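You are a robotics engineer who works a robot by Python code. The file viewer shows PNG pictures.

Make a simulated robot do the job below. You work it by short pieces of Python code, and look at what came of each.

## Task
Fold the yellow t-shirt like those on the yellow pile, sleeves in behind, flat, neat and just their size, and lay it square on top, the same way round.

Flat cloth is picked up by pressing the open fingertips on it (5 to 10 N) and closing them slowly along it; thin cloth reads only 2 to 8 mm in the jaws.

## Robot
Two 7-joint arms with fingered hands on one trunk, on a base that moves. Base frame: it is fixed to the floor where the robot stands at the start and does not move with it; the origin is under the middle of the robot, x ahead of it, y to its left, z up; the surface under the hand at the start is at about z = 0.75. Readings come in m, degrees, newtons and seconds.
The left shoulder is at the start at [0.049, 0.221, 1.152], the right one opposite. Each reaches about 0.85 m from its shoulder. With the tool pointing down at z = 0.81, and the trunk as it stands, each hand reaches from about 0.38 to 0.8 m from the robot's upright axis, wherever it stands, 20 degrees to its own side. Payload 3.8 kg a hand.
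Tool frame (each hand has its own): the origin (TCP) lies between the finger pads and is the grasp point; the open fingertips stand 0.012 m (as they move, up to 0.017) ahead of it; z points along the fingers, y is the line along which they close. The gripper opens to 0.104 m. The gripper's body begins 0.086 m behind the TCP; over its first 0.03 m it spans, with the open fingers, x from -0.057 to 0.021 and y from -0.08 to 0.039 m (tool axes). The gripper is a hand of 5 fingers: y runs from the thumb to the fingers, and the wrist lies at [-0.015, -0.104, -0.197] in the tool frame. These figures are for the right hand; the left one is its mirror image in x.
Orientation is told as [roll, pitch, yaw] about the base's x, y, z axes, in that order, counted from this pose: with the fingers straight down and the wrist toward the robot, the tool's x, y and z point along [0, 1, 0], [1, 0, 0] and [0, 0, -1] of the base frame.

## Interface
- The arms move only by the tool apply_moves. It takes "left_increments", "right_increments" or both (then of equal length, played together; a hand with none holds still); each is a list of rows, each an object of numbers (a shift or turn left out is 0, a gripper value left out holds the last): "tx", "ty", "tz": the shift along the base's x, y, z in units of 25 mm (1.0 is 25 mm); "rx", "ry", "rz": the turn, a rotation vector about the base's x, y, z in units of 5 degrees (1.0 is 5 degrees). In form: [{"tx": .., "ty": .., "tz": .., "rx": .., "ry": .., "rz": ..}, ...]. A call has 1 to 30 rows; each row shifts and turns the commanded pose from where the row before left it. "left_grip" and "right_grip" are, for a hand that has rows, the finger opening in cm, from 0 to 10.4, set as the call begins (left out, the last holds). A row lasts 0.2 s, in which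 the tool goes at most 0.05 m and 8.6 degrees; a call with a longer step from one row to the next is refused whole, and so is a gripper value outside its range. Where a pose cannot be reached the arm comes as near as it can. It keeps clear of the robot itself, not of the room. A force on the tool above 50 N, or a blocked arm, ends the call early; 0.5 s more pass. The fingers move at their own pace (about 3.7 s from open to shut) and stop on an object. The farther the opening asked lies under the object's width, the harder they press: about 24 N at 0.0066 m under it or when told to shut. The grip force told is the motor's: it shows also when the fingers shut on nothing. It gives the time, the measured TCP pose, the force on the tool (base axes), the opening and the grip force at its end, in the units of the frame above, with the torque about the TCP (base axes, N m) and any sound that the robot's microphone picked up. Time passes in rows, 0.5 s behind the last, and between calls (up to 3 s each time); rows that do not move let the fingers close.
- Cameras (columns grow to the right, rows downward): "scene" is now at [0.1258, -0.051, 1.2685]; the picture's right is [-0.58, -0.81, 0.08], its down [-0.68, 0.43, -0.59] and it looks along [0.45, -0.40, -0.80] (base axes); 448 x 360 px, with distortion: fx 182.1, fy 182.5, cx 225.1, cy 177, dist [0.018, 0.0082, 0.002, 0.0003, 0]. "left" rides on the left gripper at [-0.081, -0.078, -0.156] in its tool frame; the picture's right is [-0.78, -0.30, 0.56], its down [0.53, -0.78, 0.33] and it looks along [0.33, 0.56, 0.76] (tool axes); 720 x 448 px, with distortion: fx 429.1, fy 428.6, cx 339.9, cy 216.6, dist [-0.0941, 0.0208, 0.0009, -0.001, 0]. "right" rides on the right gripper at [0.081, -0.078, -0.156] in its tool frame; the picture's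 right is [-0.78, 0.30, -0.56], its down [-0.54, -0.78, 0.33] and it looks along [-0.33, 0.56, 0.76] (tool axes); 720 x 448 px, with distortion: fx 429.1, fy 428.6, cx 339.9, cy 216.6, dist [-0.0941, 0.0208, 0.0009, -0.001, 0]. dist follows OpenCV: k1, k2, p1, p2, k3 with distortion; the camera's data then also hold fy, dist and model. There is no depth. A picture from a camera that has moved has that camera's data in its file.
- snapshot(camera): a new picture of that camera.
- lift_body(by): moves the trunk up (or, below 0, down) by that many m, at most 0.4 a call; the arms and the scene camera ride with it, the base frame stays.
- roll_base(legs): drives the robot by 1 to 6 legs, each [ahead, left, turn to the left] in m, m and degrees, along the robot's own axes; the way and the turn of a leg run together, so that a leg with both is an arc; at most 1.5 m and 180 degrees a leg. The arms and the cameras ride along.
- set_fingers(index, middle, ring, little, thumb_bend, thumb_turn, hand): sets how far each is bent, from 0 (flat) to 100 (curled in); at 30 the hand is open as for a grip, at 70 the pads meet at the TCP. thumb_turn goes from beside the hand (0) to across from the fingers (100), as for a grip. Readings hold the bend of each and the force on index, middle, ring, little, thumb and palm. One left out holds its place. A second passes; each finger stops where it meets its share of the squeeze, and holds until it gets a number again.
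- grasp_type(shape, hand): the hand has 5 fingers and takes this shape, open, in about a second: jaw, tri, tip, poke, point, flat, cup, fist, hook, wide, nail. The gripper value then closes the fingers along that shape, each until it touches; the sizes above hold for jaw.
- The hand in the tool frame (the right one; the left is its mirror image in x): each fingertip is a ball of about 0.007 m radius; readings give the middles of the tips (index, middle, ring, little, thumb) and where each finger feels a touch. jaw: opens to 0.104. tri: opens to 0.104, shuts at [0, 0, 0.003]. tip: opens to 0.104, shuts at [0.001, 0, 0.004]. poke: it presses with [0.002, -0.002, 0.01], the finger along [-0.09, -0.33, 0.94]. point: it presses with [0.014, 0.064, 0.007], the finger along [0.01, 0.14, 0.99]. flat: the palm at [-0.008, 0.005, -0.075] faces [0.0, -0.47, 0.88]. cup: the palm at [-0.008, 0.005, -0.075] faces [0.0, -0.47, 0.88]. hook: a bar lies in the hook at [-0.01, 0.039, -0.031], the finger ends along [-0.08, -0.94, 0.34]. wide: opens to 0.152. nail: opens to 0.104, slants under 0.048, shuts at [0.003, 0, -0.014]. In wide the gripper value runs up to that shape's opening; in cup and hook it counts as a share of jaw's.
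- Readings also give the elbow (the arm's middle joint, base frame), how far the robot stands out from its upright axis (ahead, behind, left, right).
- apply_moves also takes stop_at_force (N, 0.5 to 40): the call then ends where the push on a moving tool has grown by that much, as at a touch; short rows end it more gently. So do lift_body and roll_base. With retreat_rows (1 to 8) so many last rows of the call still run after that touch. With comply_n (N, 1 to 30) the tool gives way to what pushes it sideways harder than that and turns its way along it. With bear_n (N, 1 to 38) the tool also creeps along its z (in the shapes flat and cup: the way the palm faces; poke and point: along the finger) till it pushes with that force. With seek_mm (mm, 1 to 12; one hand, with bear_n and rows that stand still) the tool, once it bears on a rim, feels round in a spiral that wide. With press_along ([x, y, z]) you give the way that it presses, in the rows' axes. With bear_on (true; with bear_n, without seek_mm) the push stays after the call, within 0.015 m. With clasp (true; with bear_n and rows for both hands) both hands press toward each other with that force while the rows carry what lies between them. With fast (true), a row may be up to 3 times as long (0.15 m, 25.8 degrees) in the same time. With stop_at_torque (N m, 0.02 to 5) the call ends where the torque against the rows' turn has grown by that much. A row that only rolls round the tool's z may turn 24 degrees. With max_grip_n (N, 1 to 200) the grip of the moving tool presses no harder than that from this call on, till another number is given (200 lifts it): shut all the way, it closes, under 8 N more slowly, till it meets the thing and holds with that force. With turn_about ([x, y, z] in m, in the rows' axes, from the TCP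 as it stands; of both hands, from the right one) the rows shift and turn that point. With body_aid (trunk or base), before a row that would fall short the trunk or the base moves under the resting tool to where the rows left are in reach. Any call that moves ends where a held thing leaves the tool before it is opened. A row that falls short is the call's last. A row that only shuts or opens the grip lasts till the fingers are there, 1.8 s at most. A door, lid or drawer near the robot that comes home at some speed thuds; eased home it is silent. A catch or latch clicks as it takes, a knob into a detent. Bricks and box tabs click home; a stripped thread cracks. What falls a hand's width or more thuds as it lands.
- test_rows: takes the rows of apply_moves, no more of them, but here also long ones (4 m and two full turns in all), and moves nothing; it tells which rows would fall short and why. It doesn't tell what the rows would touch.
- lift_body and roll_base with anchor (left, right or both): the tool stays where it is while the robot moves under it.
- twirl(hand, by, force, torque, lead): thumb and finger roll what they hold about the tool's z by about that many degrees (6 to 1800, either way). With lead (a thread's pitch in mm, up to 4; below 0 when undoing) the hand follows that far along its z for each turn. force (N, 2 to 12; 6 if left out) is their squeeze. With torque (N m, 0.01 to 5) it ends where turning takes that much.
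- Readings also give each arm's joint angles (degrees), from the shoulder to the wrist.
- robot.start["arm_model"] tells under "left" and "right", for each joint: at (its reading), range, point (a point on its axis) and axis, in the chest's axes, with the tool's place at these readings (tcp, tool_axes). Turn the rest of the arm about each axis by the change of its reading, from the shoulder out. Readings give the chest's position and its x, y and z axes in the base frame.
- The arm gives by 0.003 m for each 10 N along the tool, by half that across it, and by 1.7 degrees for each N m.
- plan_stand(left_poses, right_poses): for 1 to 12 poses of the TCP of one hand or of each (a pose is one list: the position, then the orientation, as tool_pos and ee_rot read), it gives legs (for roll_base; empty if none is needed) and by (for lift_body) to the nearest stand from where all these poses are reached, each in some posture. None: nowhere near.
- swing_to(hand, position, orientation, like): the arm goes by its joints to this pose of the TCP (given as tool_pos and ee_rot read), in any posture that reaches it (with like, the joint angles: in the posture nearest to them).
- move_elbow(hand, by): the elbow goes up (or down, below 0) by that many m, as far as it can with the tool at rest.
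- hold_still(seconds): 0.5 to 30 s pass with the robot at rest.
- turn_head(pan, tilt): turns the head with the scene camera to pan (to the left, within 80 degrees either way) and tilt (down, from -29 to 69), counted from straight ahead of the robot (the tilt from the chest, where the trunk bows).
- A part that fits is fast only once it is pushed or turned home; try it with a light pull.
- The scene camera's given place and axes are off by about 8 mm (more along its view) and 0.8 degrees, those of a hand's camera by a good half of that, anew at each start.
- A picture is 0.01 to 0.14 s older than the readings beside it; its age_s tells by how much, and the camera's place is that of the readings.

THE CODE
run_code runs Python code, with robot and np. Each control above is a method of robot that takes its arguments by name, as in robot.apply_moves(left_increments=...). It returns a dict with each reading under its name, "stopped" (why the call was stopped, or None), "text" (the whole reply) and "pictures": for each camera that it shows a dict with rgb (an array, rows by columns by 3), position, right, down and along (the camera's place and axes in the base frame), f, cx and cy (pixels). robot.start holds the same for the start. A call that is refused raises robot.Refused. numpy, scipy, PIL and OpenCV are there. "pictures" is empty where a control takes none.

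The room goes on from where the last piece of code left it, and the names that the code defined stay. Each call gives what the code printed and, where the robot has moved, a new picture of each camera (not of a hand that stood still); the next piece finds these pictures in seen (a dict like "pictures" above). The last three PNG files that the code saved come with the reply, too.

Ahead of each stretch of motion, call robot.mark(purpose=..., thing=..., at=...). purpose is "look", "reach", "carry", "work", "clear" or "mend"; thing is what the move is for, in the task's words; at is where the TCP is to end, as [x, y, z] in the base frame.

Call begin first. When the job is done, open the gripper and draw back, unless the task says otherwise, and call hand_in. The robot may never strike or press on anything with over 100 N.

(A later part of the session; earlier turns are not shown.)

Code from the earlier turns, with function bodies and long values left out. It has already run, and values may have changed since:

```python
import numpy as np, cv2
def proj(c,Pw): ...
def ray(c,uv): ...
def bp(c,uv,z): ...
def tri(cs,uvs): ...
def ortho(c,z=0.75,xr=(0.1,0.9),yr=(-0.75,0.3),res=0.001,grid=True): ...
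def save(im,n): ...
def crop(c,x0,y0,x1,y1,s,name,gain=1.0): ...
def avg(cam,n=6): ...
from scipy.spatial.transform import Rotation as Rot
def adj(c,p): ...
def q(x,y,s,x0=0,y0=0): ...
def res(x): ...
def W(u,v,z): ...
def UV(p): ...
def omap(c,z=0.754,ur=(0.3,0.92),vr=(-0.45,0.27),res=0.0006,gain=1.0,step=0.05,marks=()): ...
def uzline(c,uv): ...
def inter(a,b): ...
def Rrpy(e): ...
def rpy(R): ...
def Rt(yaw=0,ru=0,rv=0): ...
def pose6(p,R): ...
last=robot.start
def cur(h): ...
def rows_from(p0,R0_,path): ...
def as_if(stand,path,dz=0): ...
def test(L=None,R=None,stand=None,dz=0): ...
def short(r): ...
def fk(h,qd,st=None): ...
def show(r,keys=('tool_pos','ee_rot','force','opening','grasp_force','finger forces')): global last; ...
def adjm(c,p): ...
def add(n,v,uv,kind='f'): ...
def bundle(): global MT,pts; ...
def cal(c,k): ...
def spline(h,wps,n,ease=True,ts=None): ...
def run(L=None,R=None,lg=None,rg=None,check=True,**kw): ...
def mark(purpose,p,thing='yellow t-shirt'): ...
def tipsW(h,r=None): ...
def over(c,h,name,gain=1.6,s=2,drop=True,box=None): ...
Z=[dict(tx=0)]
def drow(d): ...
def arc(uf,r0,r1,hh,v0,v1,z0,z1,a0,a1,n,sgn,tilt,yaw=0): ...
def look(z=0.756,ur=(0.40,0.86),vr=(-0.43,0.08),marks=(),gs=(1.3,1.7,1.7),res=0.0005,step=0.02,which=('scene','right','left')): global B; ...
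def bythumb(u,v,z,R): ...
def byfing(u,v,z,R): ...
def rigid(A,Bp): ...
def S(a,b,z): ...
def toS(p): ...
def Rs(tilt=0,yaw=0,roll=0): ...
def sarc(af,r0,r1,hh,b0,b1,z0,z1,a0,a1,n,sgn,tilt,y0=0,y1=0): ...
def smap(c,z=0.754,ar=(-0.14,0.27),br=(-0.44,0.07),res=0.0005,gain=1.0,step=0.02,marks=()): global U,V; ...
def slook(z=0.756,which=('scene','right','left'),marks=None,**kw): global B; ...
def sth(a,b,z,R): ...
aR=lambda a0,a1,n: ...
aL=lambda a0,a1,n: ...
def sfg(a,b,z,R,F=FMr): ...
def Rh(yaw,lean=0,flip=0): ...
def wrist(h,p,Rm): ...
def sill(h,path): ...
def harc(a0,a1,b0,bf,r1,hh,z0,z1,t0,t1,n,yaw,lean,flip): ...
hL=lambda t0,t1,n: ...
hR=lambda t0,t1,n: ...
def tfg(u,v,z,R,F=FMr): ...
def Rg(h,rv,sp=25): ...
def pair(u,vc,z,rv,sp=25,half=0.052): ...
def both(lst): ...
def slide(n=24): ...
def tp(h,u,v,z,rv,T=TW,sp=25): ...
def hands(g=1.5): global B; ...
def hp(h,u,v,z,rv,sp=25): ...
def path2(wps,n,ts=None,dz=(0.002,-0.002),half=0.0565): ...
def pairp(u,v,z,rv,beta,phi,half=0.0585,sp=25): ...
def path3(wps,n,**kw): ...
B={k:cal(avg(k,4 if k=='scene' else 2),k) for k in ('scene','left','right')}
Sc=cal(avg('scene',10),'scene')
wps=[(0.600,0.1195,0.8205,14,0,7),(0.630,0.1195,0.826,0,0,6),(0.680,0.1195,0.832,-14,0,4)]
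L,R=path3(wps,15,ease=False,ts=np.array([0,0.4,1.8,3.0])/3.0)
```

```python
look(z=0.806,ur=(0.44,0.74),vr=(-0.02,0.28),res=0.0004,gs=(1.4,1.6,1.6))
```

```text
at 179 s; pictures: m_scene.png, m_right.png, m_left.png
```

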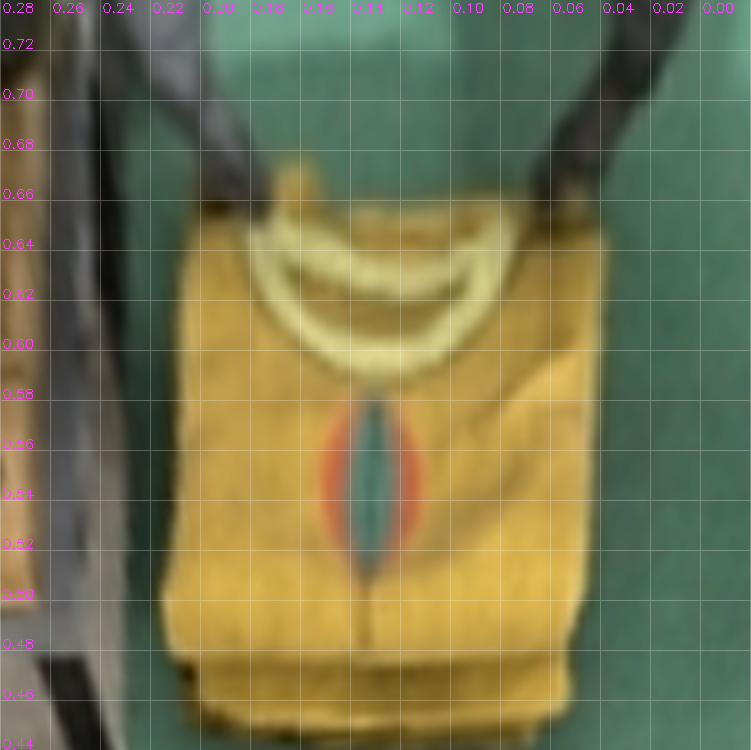

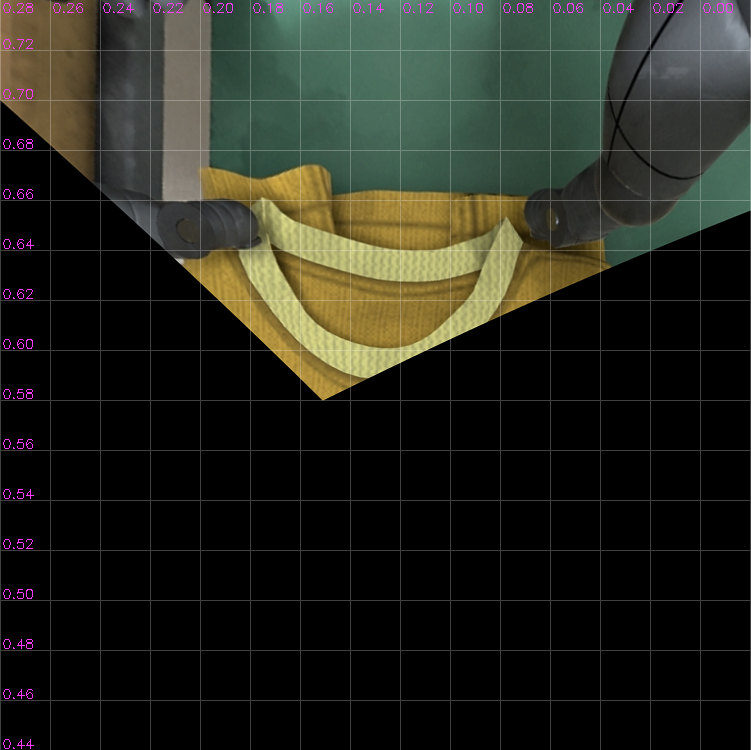

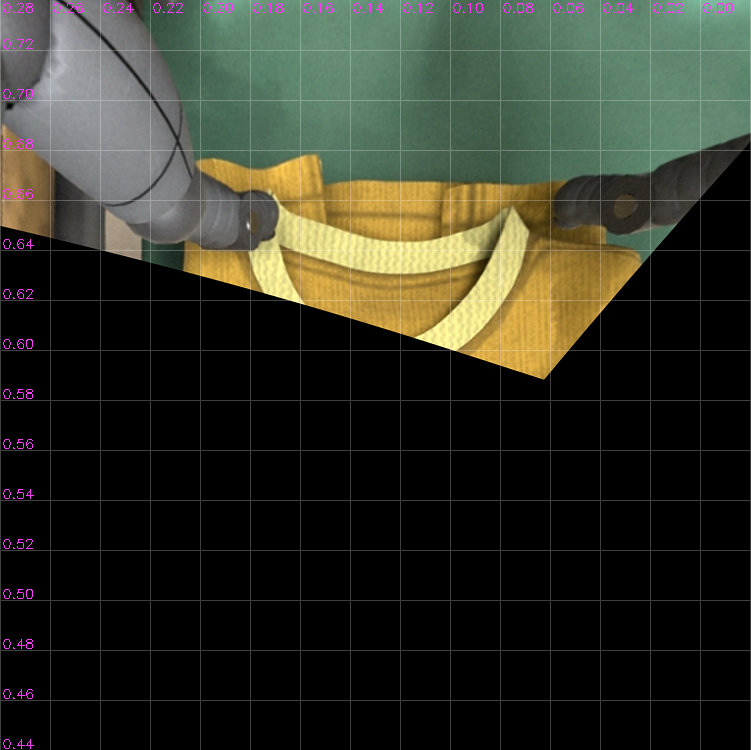

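```python
def camat(h,p,Rm):
    c=dict(B[h]); p0,R0=cur(h); D=Rm@R0.T
    c['position']=p+D@(np.array(c['position'])-p0)
    for k in ('right','down','along'): c[k]=D@np.array(c[k])
    return c
cs=np.array([W(u,v,z) for u,v,z in ((0.47,0.21,0.78),(0.47,0.04,0.78),(0.67,0.21,0.805),(0.67,0.04,0.805))])
for (u,z,rv,dv) in ((0.46,0.90,0,0.09),(0.44,0.90,0,0.09),(0.42,0.88,-5,0.09),(0.46,0.90,10,0.10),(0.44,0.88,10,0.12),(0.44,0.90,5,0.14)):
    for h,s in (('left',1),('right',-1)):
        p,Rm=hp(h,u,0.125+s*dv,z,rv)
        print((u,z,rv,dv),h,np.round(UV(camat(h,p,Rm)['position']),3),np.round(proj(camat(h,p,Rm),cs)).astype(int).tolist())
```

```text
(0.46, 0.9, 0, 0.09) left [0.386 0.208 1.078] [[378, 350], [598, 264], [298, 132], [472, 71]]
(0.46, 0.9, 0, 0.09) right [0.381 0.046 1.074] [[92, 258], [314, 343], [216, 65], [391, 126]]
(0.44, 0.9, 0, 0.09) left [0.366 0.208 1.078] [[368, 324], [582, 241], [293, 117], [462, 58]]
(0.44, 0.9, 0, 0.09) right [0.361 0.046 1.074] [[108, 235], [323, 317], [226, 53], [396, 112]]
(0.42, 0.88, -5, 0.09) left [0.331 0.208 1.051] [[360, 302], [580, 218], [291, 110], [456, 52]]
(0.42, 0.88, -5, 0.09) right [0.326 0.046 1.047] [[110, 212], [332, 295], [232, 47], [398, 105]]
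(0.46, 0.9, 10, 0.1) left [0.418 0.218 1.088] [[380, 316], [595, 234], [294, 87], [478, 24]]
(0.46, 0.9, 10, 0.1) right [0.413 0.036 1.085] [[95, 227], [311, 310], [210, 18], [395, 81]]
(0.44, 0.88, 10, 0.12) left [0.398 0.238 1.068] [[396, 274], [616, 190], [305, 46], [492, -16]]
(0.44, 0.88, 10, 0.12) right [0.393 0.016 1.065] [[74, 184], [295, 267], [196, -22], [384, 40]]
(0.44, 0.9, 5, 0.14) left [0.382 0.258 1.083] [[428, 285], [633, 206], [338, 78], [508, 20]]
(0.44, 0.9, 5, 0.14) right [ 0.377 -0.004  1.08 ] [[57, 200], [264, 279], [180, 14], [352, 72]]
at 179 s; pictures: none, as the robot has not moved
```

```python
Lw=[hp('left',0.672,0.182,0.865,-12),hp('left',0.60,0.205,0.895,-7),hp('left',0.45,0.235,0.89,0)]
Rw=[hp('right',0.678,0.056,0.862,-12),hp('right',0.60,0.035,0.895,-7),hp('right',0.45,0.005,0.89,0)]
L=spline('left',Lw,11); R=spline('right',Rw,11)
print(sill('left',L),sill('right',R))
mark('clear',L[-1][0])
r=run(L,R)
if r: look(z=0.806,ur=(0.42,0.72),vr=(-0.02,0.28),res=0.0004,gs=(1.4,1.6,1.6))
```

```text
[0.162 0.154 0.16  0.183 0.21  0.235 0.261 0.285 0.307 0.325 0.339] [0.15  0.149 0.155 0.178 0.206 0.233 0.259 0.284 0.306 0.325 0.339]
t 181.7 stopped None
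left uvz [0.4497 0.2356 0.8895] rot [-24.8, 0.0, -14.7] F [0.4, 0.6, 0.5] open 0.06 gf 0.0 ff [0.0, 0.0, 0.0, 0.0, 0.0, 0.0]
right uvz [0.4501 0.0052 0.8902] rot [25.1, -0.2, -15.3] F [-1.0, 0.9, 0.9] open 0.06 gf 0.1 ff [0.0, 0.0, 0.1, 0.0, 0.0, 0.0]
at 182 s; pictures: scene, right, left, m_scene.png, m_right.png, m_left.png
```

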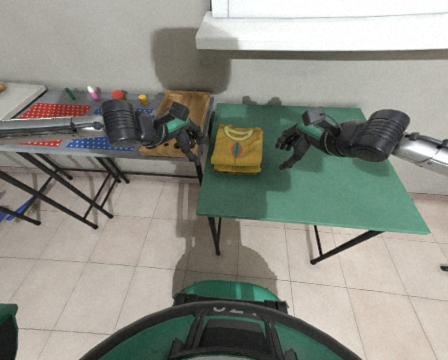

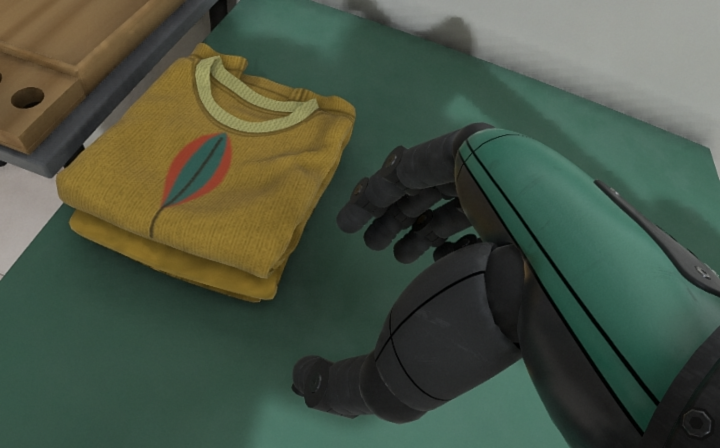

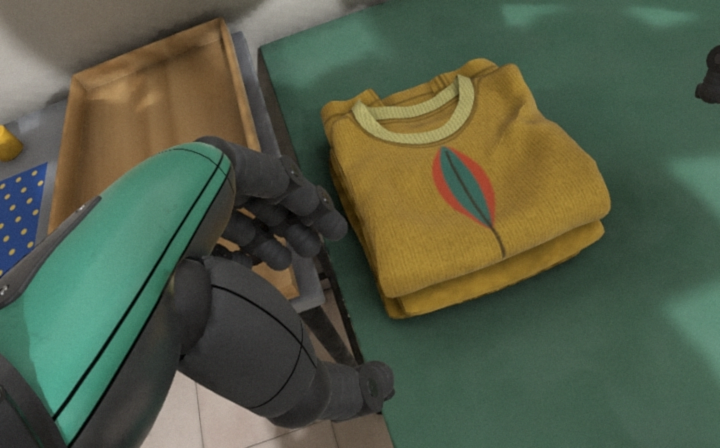

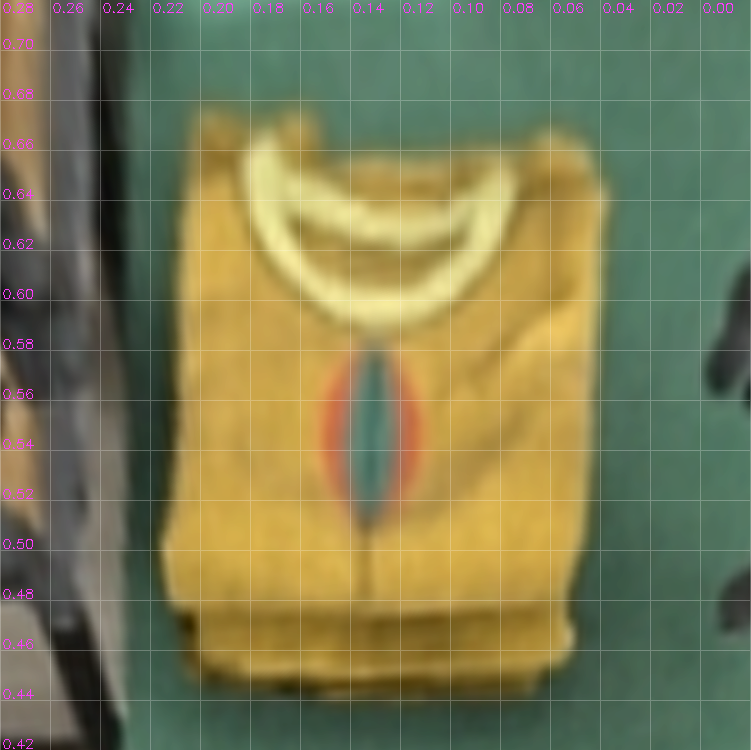

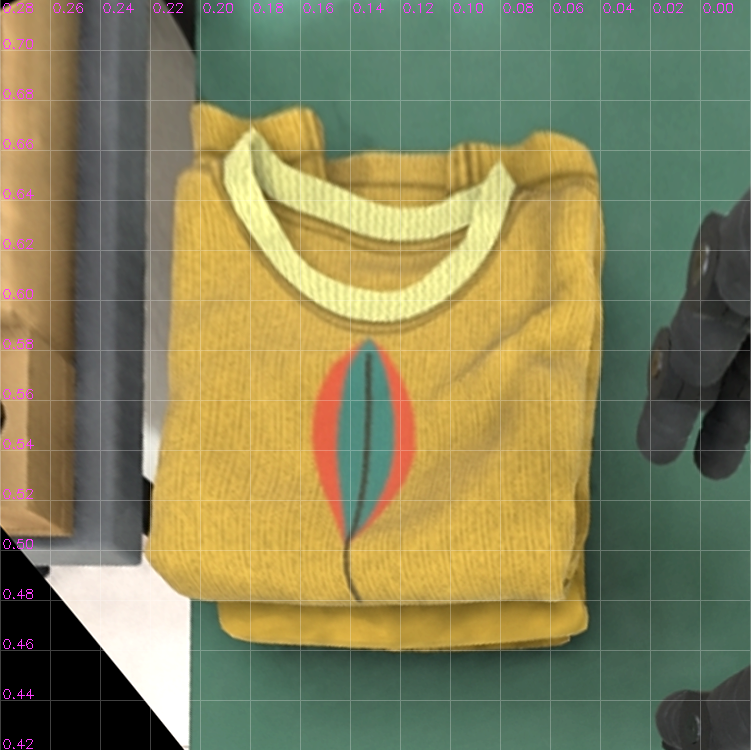

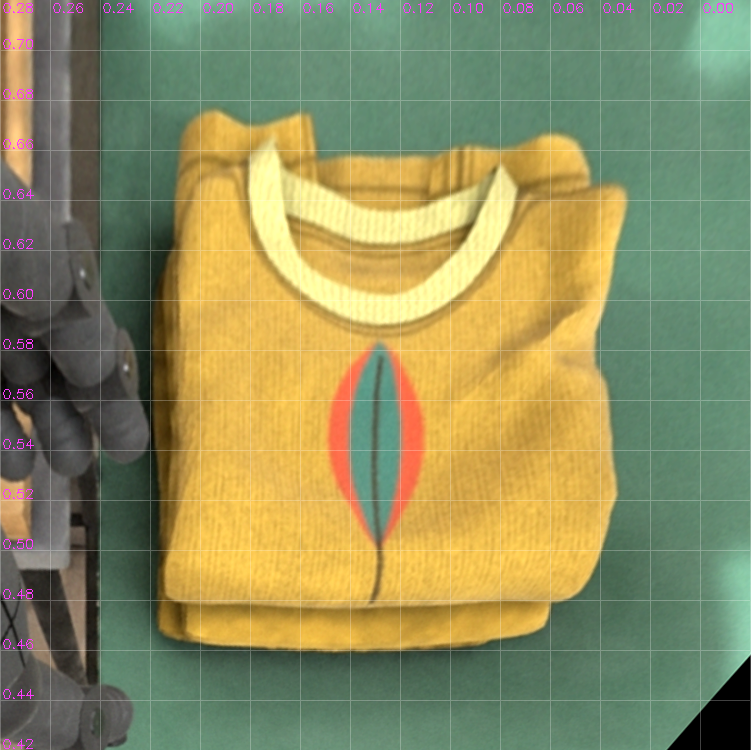

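```python
B={k:cal(avg(k,6),k) for k in ('left','right')}
crop(B['left'],300,40,640,340,4,'c1.png',1.6); crop(B['right'],40,25,380,325,4,'c2.png',1.6)
from scipy.ndimage import gaussian_filter, uniform_filter
ur=(0.45,0.70); vr=(0.02,0.24); res=0.0005
zs=np.arange(0.770,0.835,0.001); sc=[]
def feat(c,z):
    im=omap(c,z=z,ur=ur,vr=vr,res=res,step=0).astype(float)
    g=im.mean(2); f=gaussian_filter(g,1.0)-gaussian_filter(g,8); return f
for z in zs:
    a=feat(B['left'],z); b=feat(B['right'],z)
    s=gaussian_filter(a*b,9)/np.sqrt(gaussian_filter(a*a,9)*gaussian_filter(b*b,9)+1e-6); sc.append(s)
sc=np.array(sc); Hm=zs[sc.argmax(0)]; Q=sc.max(0)
import matplotlib
matplotlib.use('Agg'); import matplotlib.pyplot as plt
plt.figure(figsize=(9,9)); plt.imshow(np.where(Q>0.45,Hm,np.nan),extent=(vr[1],vr[0],ur[0],ur[1]),cmap='turbo'); plt.colorbar(); plt.savefig('h.png'); plt.close()
```

```text
Traceback (most recent call last):
  File "code75", line 14, in <module>
    import matplotlib
ModuleNotFoundError: No module named 'matplotlib'
at 182 s; pictures: c1.png, c2.png
```

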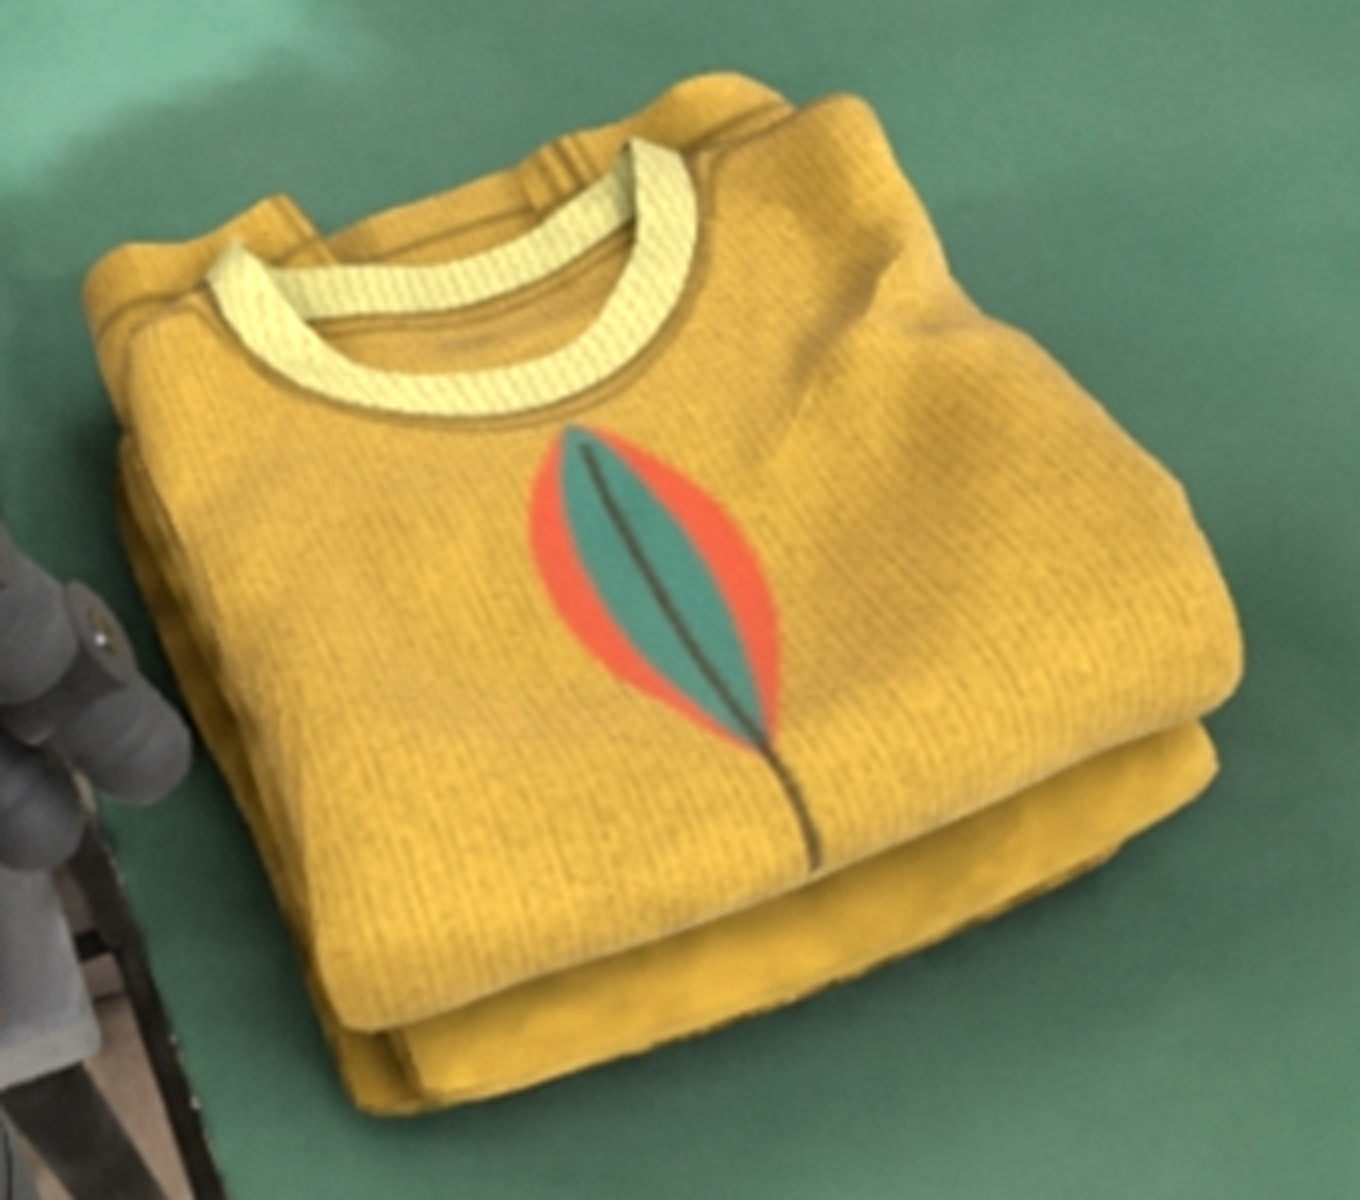

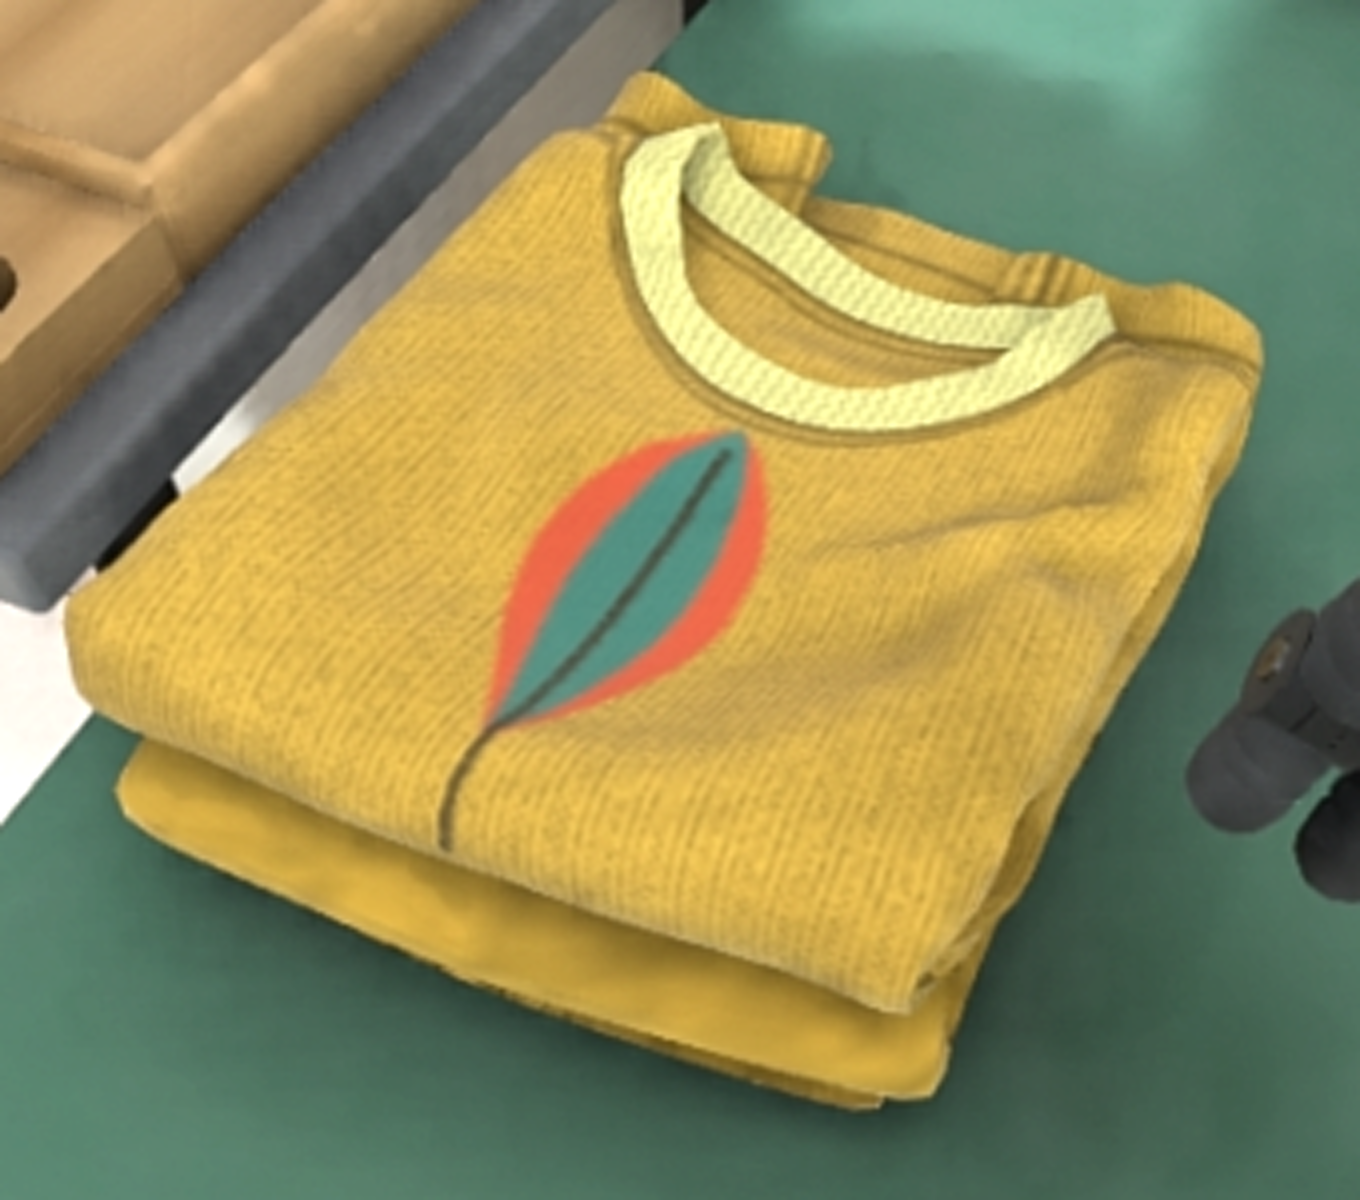

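```python
def hshow(Hm,Q,name,lo=0.775,hi=0.83):
    im=cv2.applyColorMap(np.clip((Hm-lo)/(hi-lo)*255,0,255).astype(np.uint8),cv2.COLORMAP_TURBO)[...,::-1].copy()
    im[Q<0.4]=0
    im=cv2.resize(im,None,fx=2,fy=2,interpolation=cv2.INTER_NEAREST)
    for u in np.arange(0.47,0.69,0.02):
        for v in np.arange(0.04,0.225,0.02):
            i=int((ur[1]-u)/res); j=int((vr[1]-v)/res)
            if Q[i,j]>0.4: cv2.putText(im,f'{Hm[i,j]*1000:.0f}',(2*j-14,2*i+4),0,0.45,(0,0,0),1)
        cv2.putText(im,f'{u:.2f}',(0,2*int((ur[1]-u)/res)+4),0,0.45,(255,255,255),1)
    for v in np.arange(0.04,0.225,0.02): cv2.putText(im,f'{v:.2f}',(2*int((vr[1]-v)/res)-14,14),0,0.45,(255,255,255),1)
    save(im,name)
hshow(Hm,Q,'h.png')
```

```text
at 182 s; pictures: h.png
```

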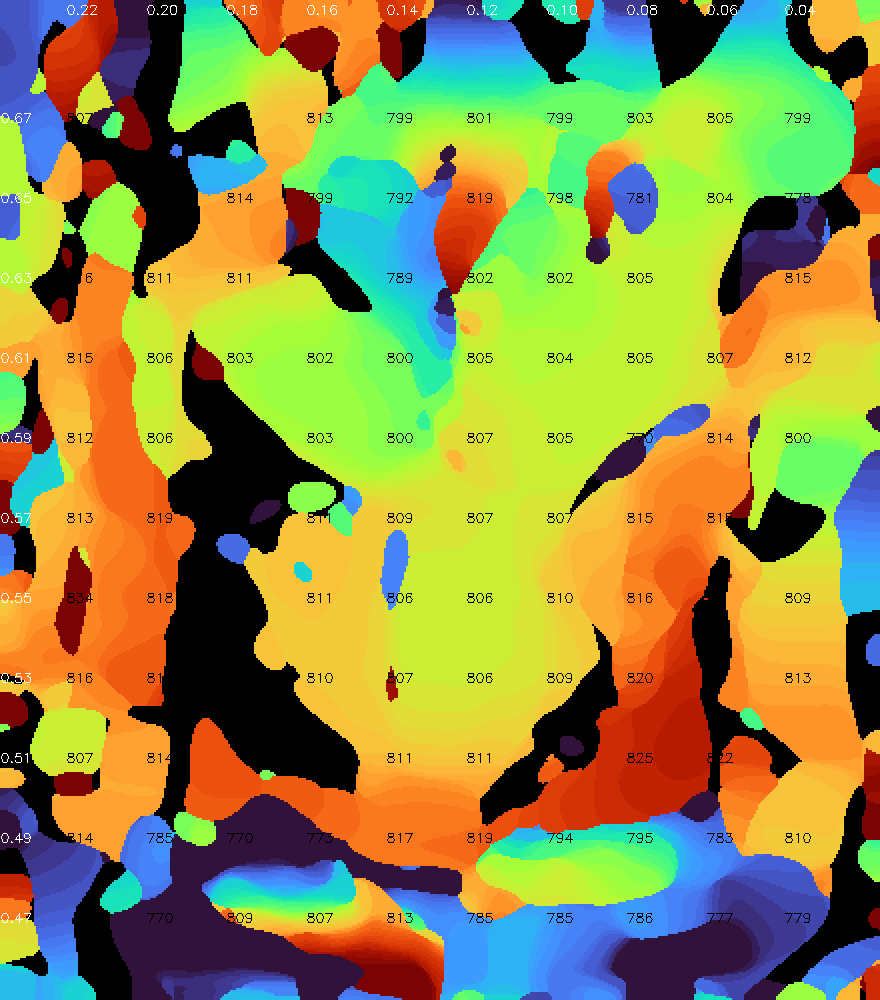

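```python
PALM=np.array([-0.008,0.005,-0.075]); NP=np.array([0,-0.47,0.88]); NP/=np.linalg.norm(NP)
def flatp(u,v,z,yaw,tilt=-28.1):
    Rm=Rot.from_euler('z',yaw,degrees=True).as_matrix()@Rt(rv=tilt)
    return (W(u,v,z)-Rm@PALM,Rm)
for yaw in (60,70,80,90):
    P1=flatp(0.505,0.075,0.85,yaw); P2=flatp(0.505,0.075,0.80,yaw)
    print(yaw,np.round(P1[1]@NP,3),np.round(UV(P1[0]),3))
    R=spline('right',[flatp(0.50,0.05,0.885,yaw*0.85),P1,P2],22)
    t=robot.test_rows(right_increments=rows_from(*cur('right'),R)); print(t['text'][:400])
print(last['right_joints'] if 'right_joints' in last else [k for k in last.keys()])
```

```text
60 [-0. -0. -1.] [0.514 0.106 0.781]
every row is in reach
right fingertips at the last pose, as now bent (base frame): [[0.544, -0.001, 0.745], [0.556, -0.013, 0.745], [0.567, -0.025, 0.749], [0.575, -0.038, 0.76], [0.501, -0.053, 0.71]]
70 [-0. -0. -1.] [0.508 0.107 0.781]
every row is in reach
right fingertips at the last pose, as now bent (base frame): [[0.534, 0.004, 0.745], [0.547, -0.005, 0.745], [0.56, -0.015, 0.749], [0.57, -0.027, 0.76], [0.5, -0.054, 0.71]]
80 [-0. -0. -1.] [0.502 0.107 0.781]
every row is in reach
right fingertips at the last pose, as now bent (base frame): [[0.523, 0.008, 0.745], [0.538, 0.001, 0.745], [0.552, -0.007, 0.749], [0.564, -0.017, 0.76], [0.5, -0.055, 0.71]]
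90 [-0. -0. -1.] [0.497 0.106 0.781]
every row is in reach
right fingertips at the last pose, as now bent (base frame): [[0.511, 0.009, 0.745], [0.527, 0.005, 0.745], [0.543, 0.0, 0.749], [0.556, -0.008, 0.761], [0.5, -0.057, 0.711]]
['stopped', 'text', 'time', 'left_tool_pos', 'left_ee_rot', 'left_force', 'left_torque', 'left_opening', 'left_grasp_force', 'left_shape', 'left_bend', 'left_finger forces', 'left_fingertips', 'left_joint angles', 'left_elbow', 'right_tool_pos', 'right_ee_rot', 'right_force', 'right_torque', 'right_opening', 'right_grasp_force', 'right_shape', 'right_bend', 'right_finger forces', 'right_fingertips', 'right_joint angles', 'right_elbow', "left joints allow a turn about the tool's z of", "right joints allow a turn about the tool's z of", 'trunk travel left (down, up)', 'robot x, y, heading', 'stands out', 'chest position', 'chest axes', 'head pan, tilt', 'pictures']
at 182 s; pictures: scene
```

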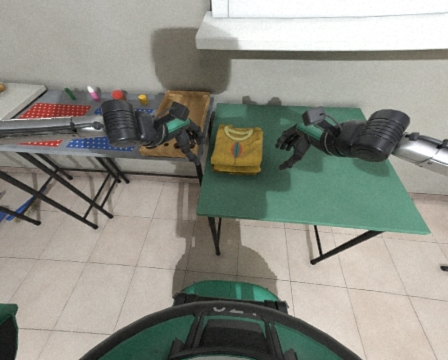

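```python
mark('reach',flatp(0.505,0.075,0.83,85)[0])
r=robot.grasp_type(shape='flat',hand='right'); show(r)
ft=np.array(r['right_fingertips']); print(ft, r['right_bend'])
print('along normal rel palm',np.round((ft-PALM)@NP,4))
for yaw in (80,90):
    p,Rm=flatp(0.505,0.075,0.81,yaw)
    print(yaw,np.round([UV(p+Rm@f) for f in ft],3))
    print('wrist',np.round(UV(p+Rm@np.array([-0.015,-0.104,-0.197])),3),'cam',np.round(UV(p+Rm@np.array([0.081,-0.078,-0.156])),3))
print(r['right_elbow'],r['right_joint angles'])
```

```text
t 182.6 stopped None
left uvz [0.4496 0.2355 0.8897] rot [-24.8, 0.0, -14.8] F [0.2, 0.7, 0.6] open 0.06 gf 0.0 ff [0.0, 0.1, 0.1, 0.0, 0.1, 0.0]
right uvz [0.4504 0.0052 0.89  ] rot [25.1, -0.2, -15.3] F [-1.0, 0.7, 0.7] open 0.0961 gf 0.1 ff [0.0, 0.0, 0.1, 0.1, 0.0, 0.0]
[[ 0.0117  0.0932 -0.0212]
 [-0.0113  0.1048 -0.0152]
 [-0.0331  0.0951 -0.0222]
 [-0.0532  0.0721 -0.0319]
 [ 0.0461  0.0535 -0.0464]] [3.0, 2.0, 2.0, 7.0, 34.0, 17.0]
along normal rel palm [0.0059 0.0057 0.0041 0.0064 0.0024]
80 [[0.504 0.18  0.804]
 [0.528 0.189 0.804]
 [0.548 0.173 0.806]
 [0.563 0.145 0.804]
 [0.461 0.14  0.808]]
wrist [ 0.485 -0.077  0.866] cam [ 0.398 -0.019  0.842]
90 [[0.485 0.178 0.804]
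 [0.508 0.191 0.804]
 [0.53  0.179 0.806]
 [0.55  0.154 0.804]
 [0.451 0.131 0.808]]
wrist [ 0.512 -0.079  0.866] cam [ 0.416 -0.036  0.842]
[0.0469, -0.375, 1.0671] [55.8, 65.7, -61.6, 126.3, 46.7, -53.1, 73.7]
at 183 s; pictures: scene, right
```

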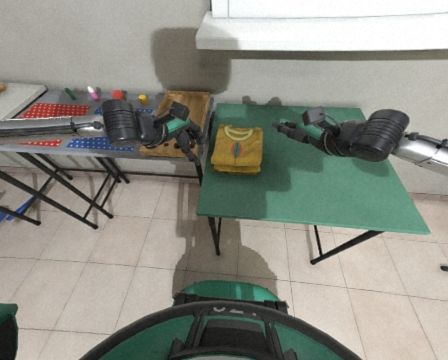

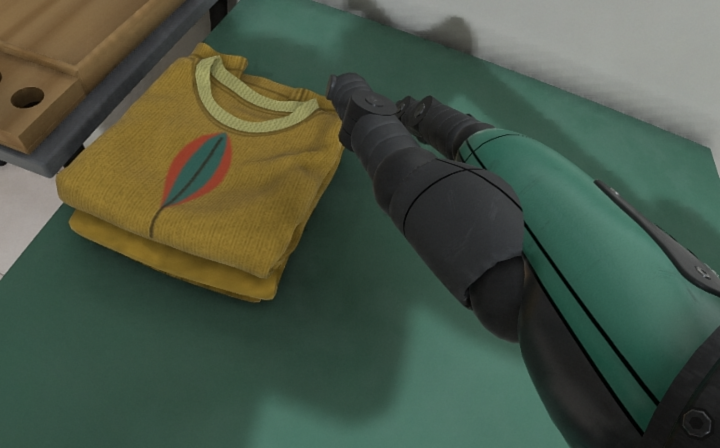

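```python
P0=flatp(0.495,0.055,0.885,72,-27); P1=flatp(0.512,0.083,0.848,87,-31); P2=flatp(0.512,0.083,0.830,87,-31)
R=spline('right',[P0,P1,P2],18)
lt=tipsW('left')
for i,(p,Rm) in enumerate(R):
    T=np.array([p+Rm@f for f in ft])
    d=np.linalg.norm(T[:,None]-lt[None],axis=2).min()
    print(i,np.round(UV(T[1]),3),round(T[:,2].min(),3),round(d,3),np.round(UV(p+Rm@np.array([0.081,-0.078,-0.156])),3))
```

```text
0 [ 0.558 -0.004  0.9  ] 0.897 0.206 [0.369 0.012 1.061]
1 [0.561 0.005 0.902] 0.897 0.2 [0.366 0.011 1.055]
2 [0.564 0.017 0.903] 0.897 0.192 [0.362 0.01  1.048]
3 [0.566 0.031 0.903] 0.897 0.183 [0.359 0.008 1.039]
4 [0.567 0.046 0.903] 0.897 0.172 [0.356 0.005 1.028]
5 [0.567 0.063 0.903] 0.896 0.162 [0.354 0.002 1.016]
6 [0.566 0.08  0.901] 0.895 0.15 [ 0.354 -0.002  1.002]
7 [0.562 0.098 0.899] 0.893 0.135 [ 0.354 -0.006  0.987]
8 [0.558 0.115 0.895] 0.89 0.119 [ 0.357 -0.01   0.971]
9 [0.551 0.132 0.891] 0.887 0.103 [ 0.361 -0.015  0.955]
10 [0.544 0.147 0.885] 0.883 0.089 [ 0.367 -0.019  0.939]
11 [0.536 0.161 0.879] 0.878 0.076 [ 0.374 -0.022  0.924]
12 [0.532 0.172 0.873] 0.872 0.068 [ 0.384 -0.023  0.912]
13 [0.53  0.185 0.866] 0.865 0.06 [ 0.396 -0.022  0.902]
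14 [0.527 0.194 0.859] 0.858 0.056 [ 0.406 -0.021  0.891]
15 [0.523 0.199 0.852] 0.849 0.057 [ 0.414 -0.023  0.88 ]
16 [0.521 0.199 0.842] 0.839 0.064 [ 0.417 -0.025  0.868]
17 [0.521 0.199 0.83 ] 0.828 0.073 [ 0.417 -0.025  0.857]
at 183 s; pictures: none, as the robot has not moved
```

```python
R=spline('right',[P0,P1,flatp(0.512,0.083,0.834,87,-31)],17)
mark('reach',R[-1][0])
r=run(R=R)
if r:
    print('palm',np.round(UV(cur('right')[0]+cur('right')[1]@PALM),4))
    mark('work',flatp(0.512,0.083,0.808,87,-31)[0])
    r=robot.apply_moves(right_increments=Z*12,bear_n=10); show(r)
    print('palm',np.round(UV(cur('right')[0]+cur('right')[1]@PALM),4)); print(np.round([UV(t) for t in tipsW('right')],4))
    c=avg('left',2); crop(c,280,20,720,360,3,'c1.png',1.6)
```

```text
t 186.5 stopped None
left uvz [0.4496 0.2356 0.8897] rot [-24.8, 0.0, -14.8] F [0.4, 0.6, 0.4] open 0.06 gf 0.1 ff [0.0, 0.1, 0.0, 0.0, 0.0, 0.0]
right uvz [0.5046 0.1177 0.7665] rot [0.1, -30.9, 72.1] F [-1.3, 1.0, 0.8] open 0.0 gf 0.1 ff [0.0, 0.0, 0.0, 0.1, 0.0, 0.0]
palm [0.5109 0.0832 0.8334]
t 189.4 stopped None
left uvz [0.4493 0.2355 0.8898] rot [-24.8, 0.0, -14.8] F [0.2, 0.5, 0.4] open 0.06 gf 0.0 ff [0.0, 0.0, 0.0, 0.0, 0.1, 0.0]
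right uvz [0.5055 0.1191 0.7362] rot [-0.2, -30.7, 72.2] F [-0.6, 0.2, 6.5] open 0.0 gf 0.2 ff [0.0, 0.1, 0.0, 0.0, 0.0, 0.1]
palm [0.5115 0.0848 0.8033]
[[0.4957 0.1898 0.8142]
 [0.521  0.1998 0.8071]
 [0.542  0.1887 0.8073]
 [0.5624 0.1634 0.8063]
 [0.4666 0.1465 0.806 ]]
at 189 s; pictures: scene, right, c1.png
```

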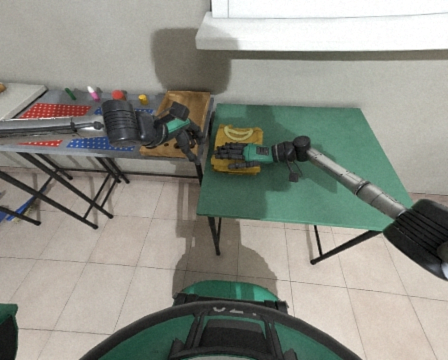

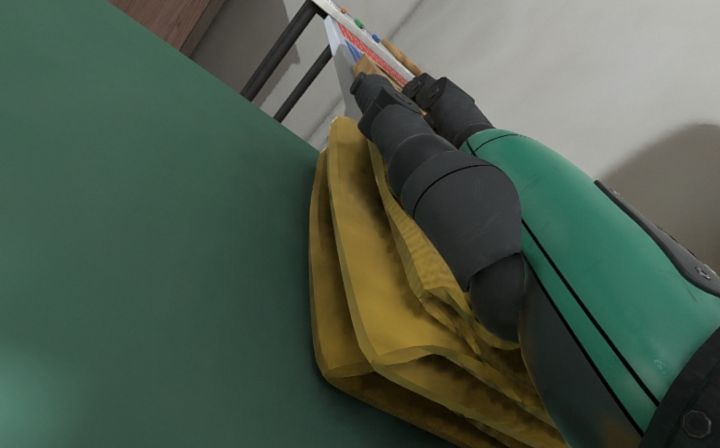

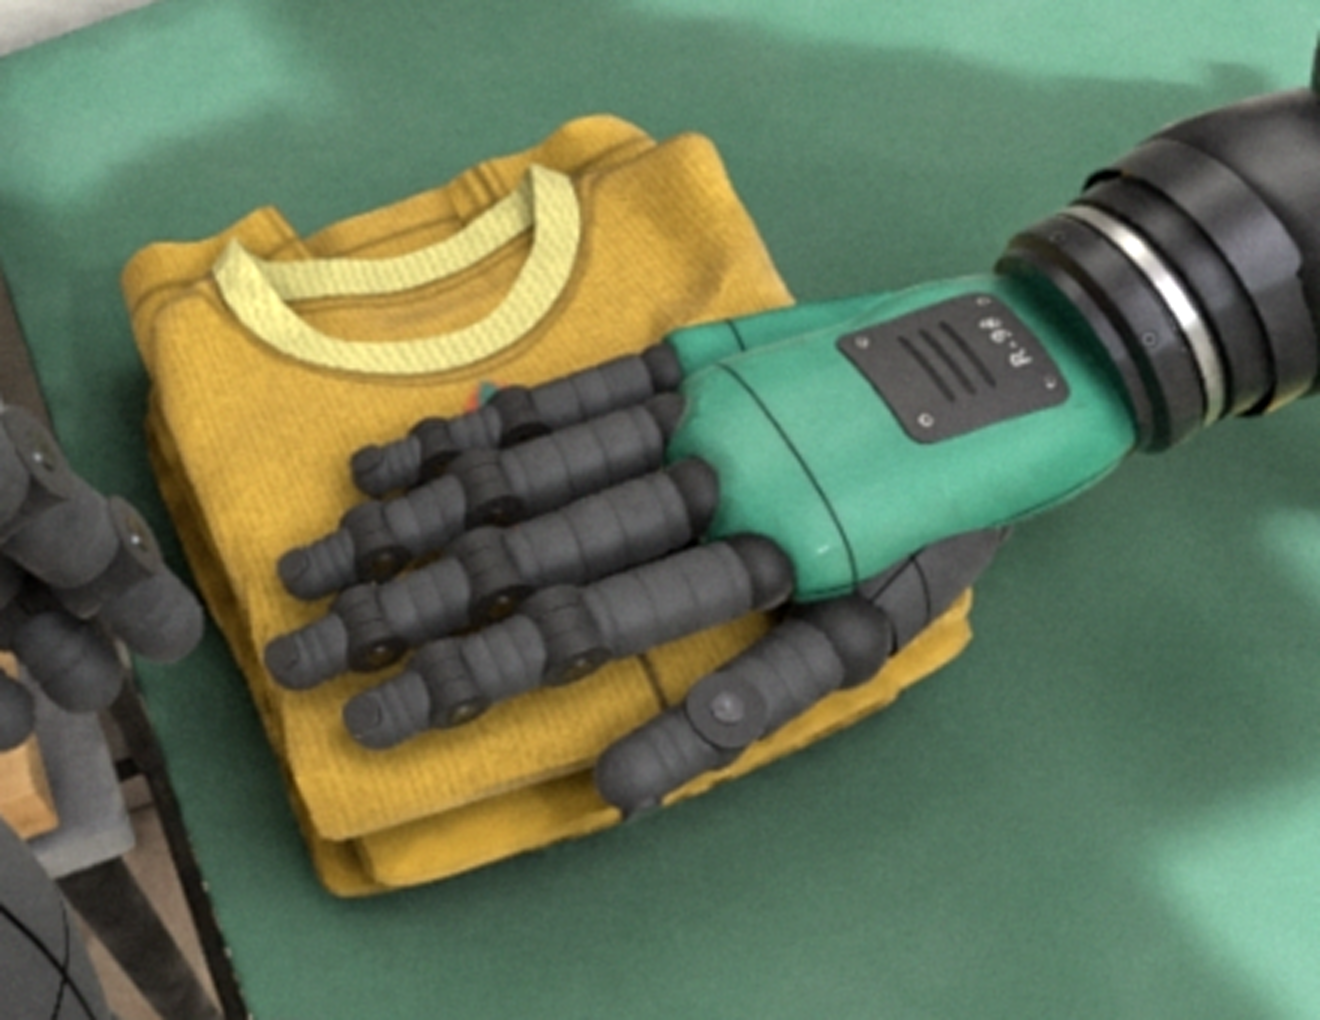

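```python
R=spline('right',[flatp(0.5115,0.0845,0.845,87,-31),flatp(0.495,0.05,0.89,72,-27),hp('right',0.44,-0.005,0.89,0)],19)
mark('clear',R[-1][0])
r=run(R=R)
if r:
    B={k:cal(avg(k,6),k) for k in ('left','right')}
    crop(B['left'],300,40,640,340,4,'c1.png',1.6); crop(B['right'],30,10,370,310,4,'c2.png',1.6)
    sc=[]
    for z in zs:
        a=feat(B['left'],z); b=feat(B['right'],z)
        sc.append(gaussian_filter(a*b,9)/np.sqrt(gaussian_filter(a*a,9)*gaussian_filter(b*b,9)+1e-6))
    sc=np.array(sc); H2=zs[sc.argmax(0)]; Q2=sc.max(0); hshow(H2,Q2,'h.png')
```

```text
t 193.7 stopped None
left uvz [0.4496 0.2356 0.8897] rot [-24.8, 0.0, -14.8] F [0.2, 0.6, 0.4] open 0.06 gf 0.1 ff [0.0, 0.0, 0.1, 0.0, 0.1, 0.0]
right uvz [ 0.4403 -0.0052  0.8884] rot [25.0, -0.5, -14.9] F [-1.0, 0.8, 0.9] open 0.0961 gf 0.1 ff [0.0, 0.0, 0.0, 0.0, 0.1, 0.0]
at 194 s; pictures: scene, right, c1.png, c2.png, h.png
```

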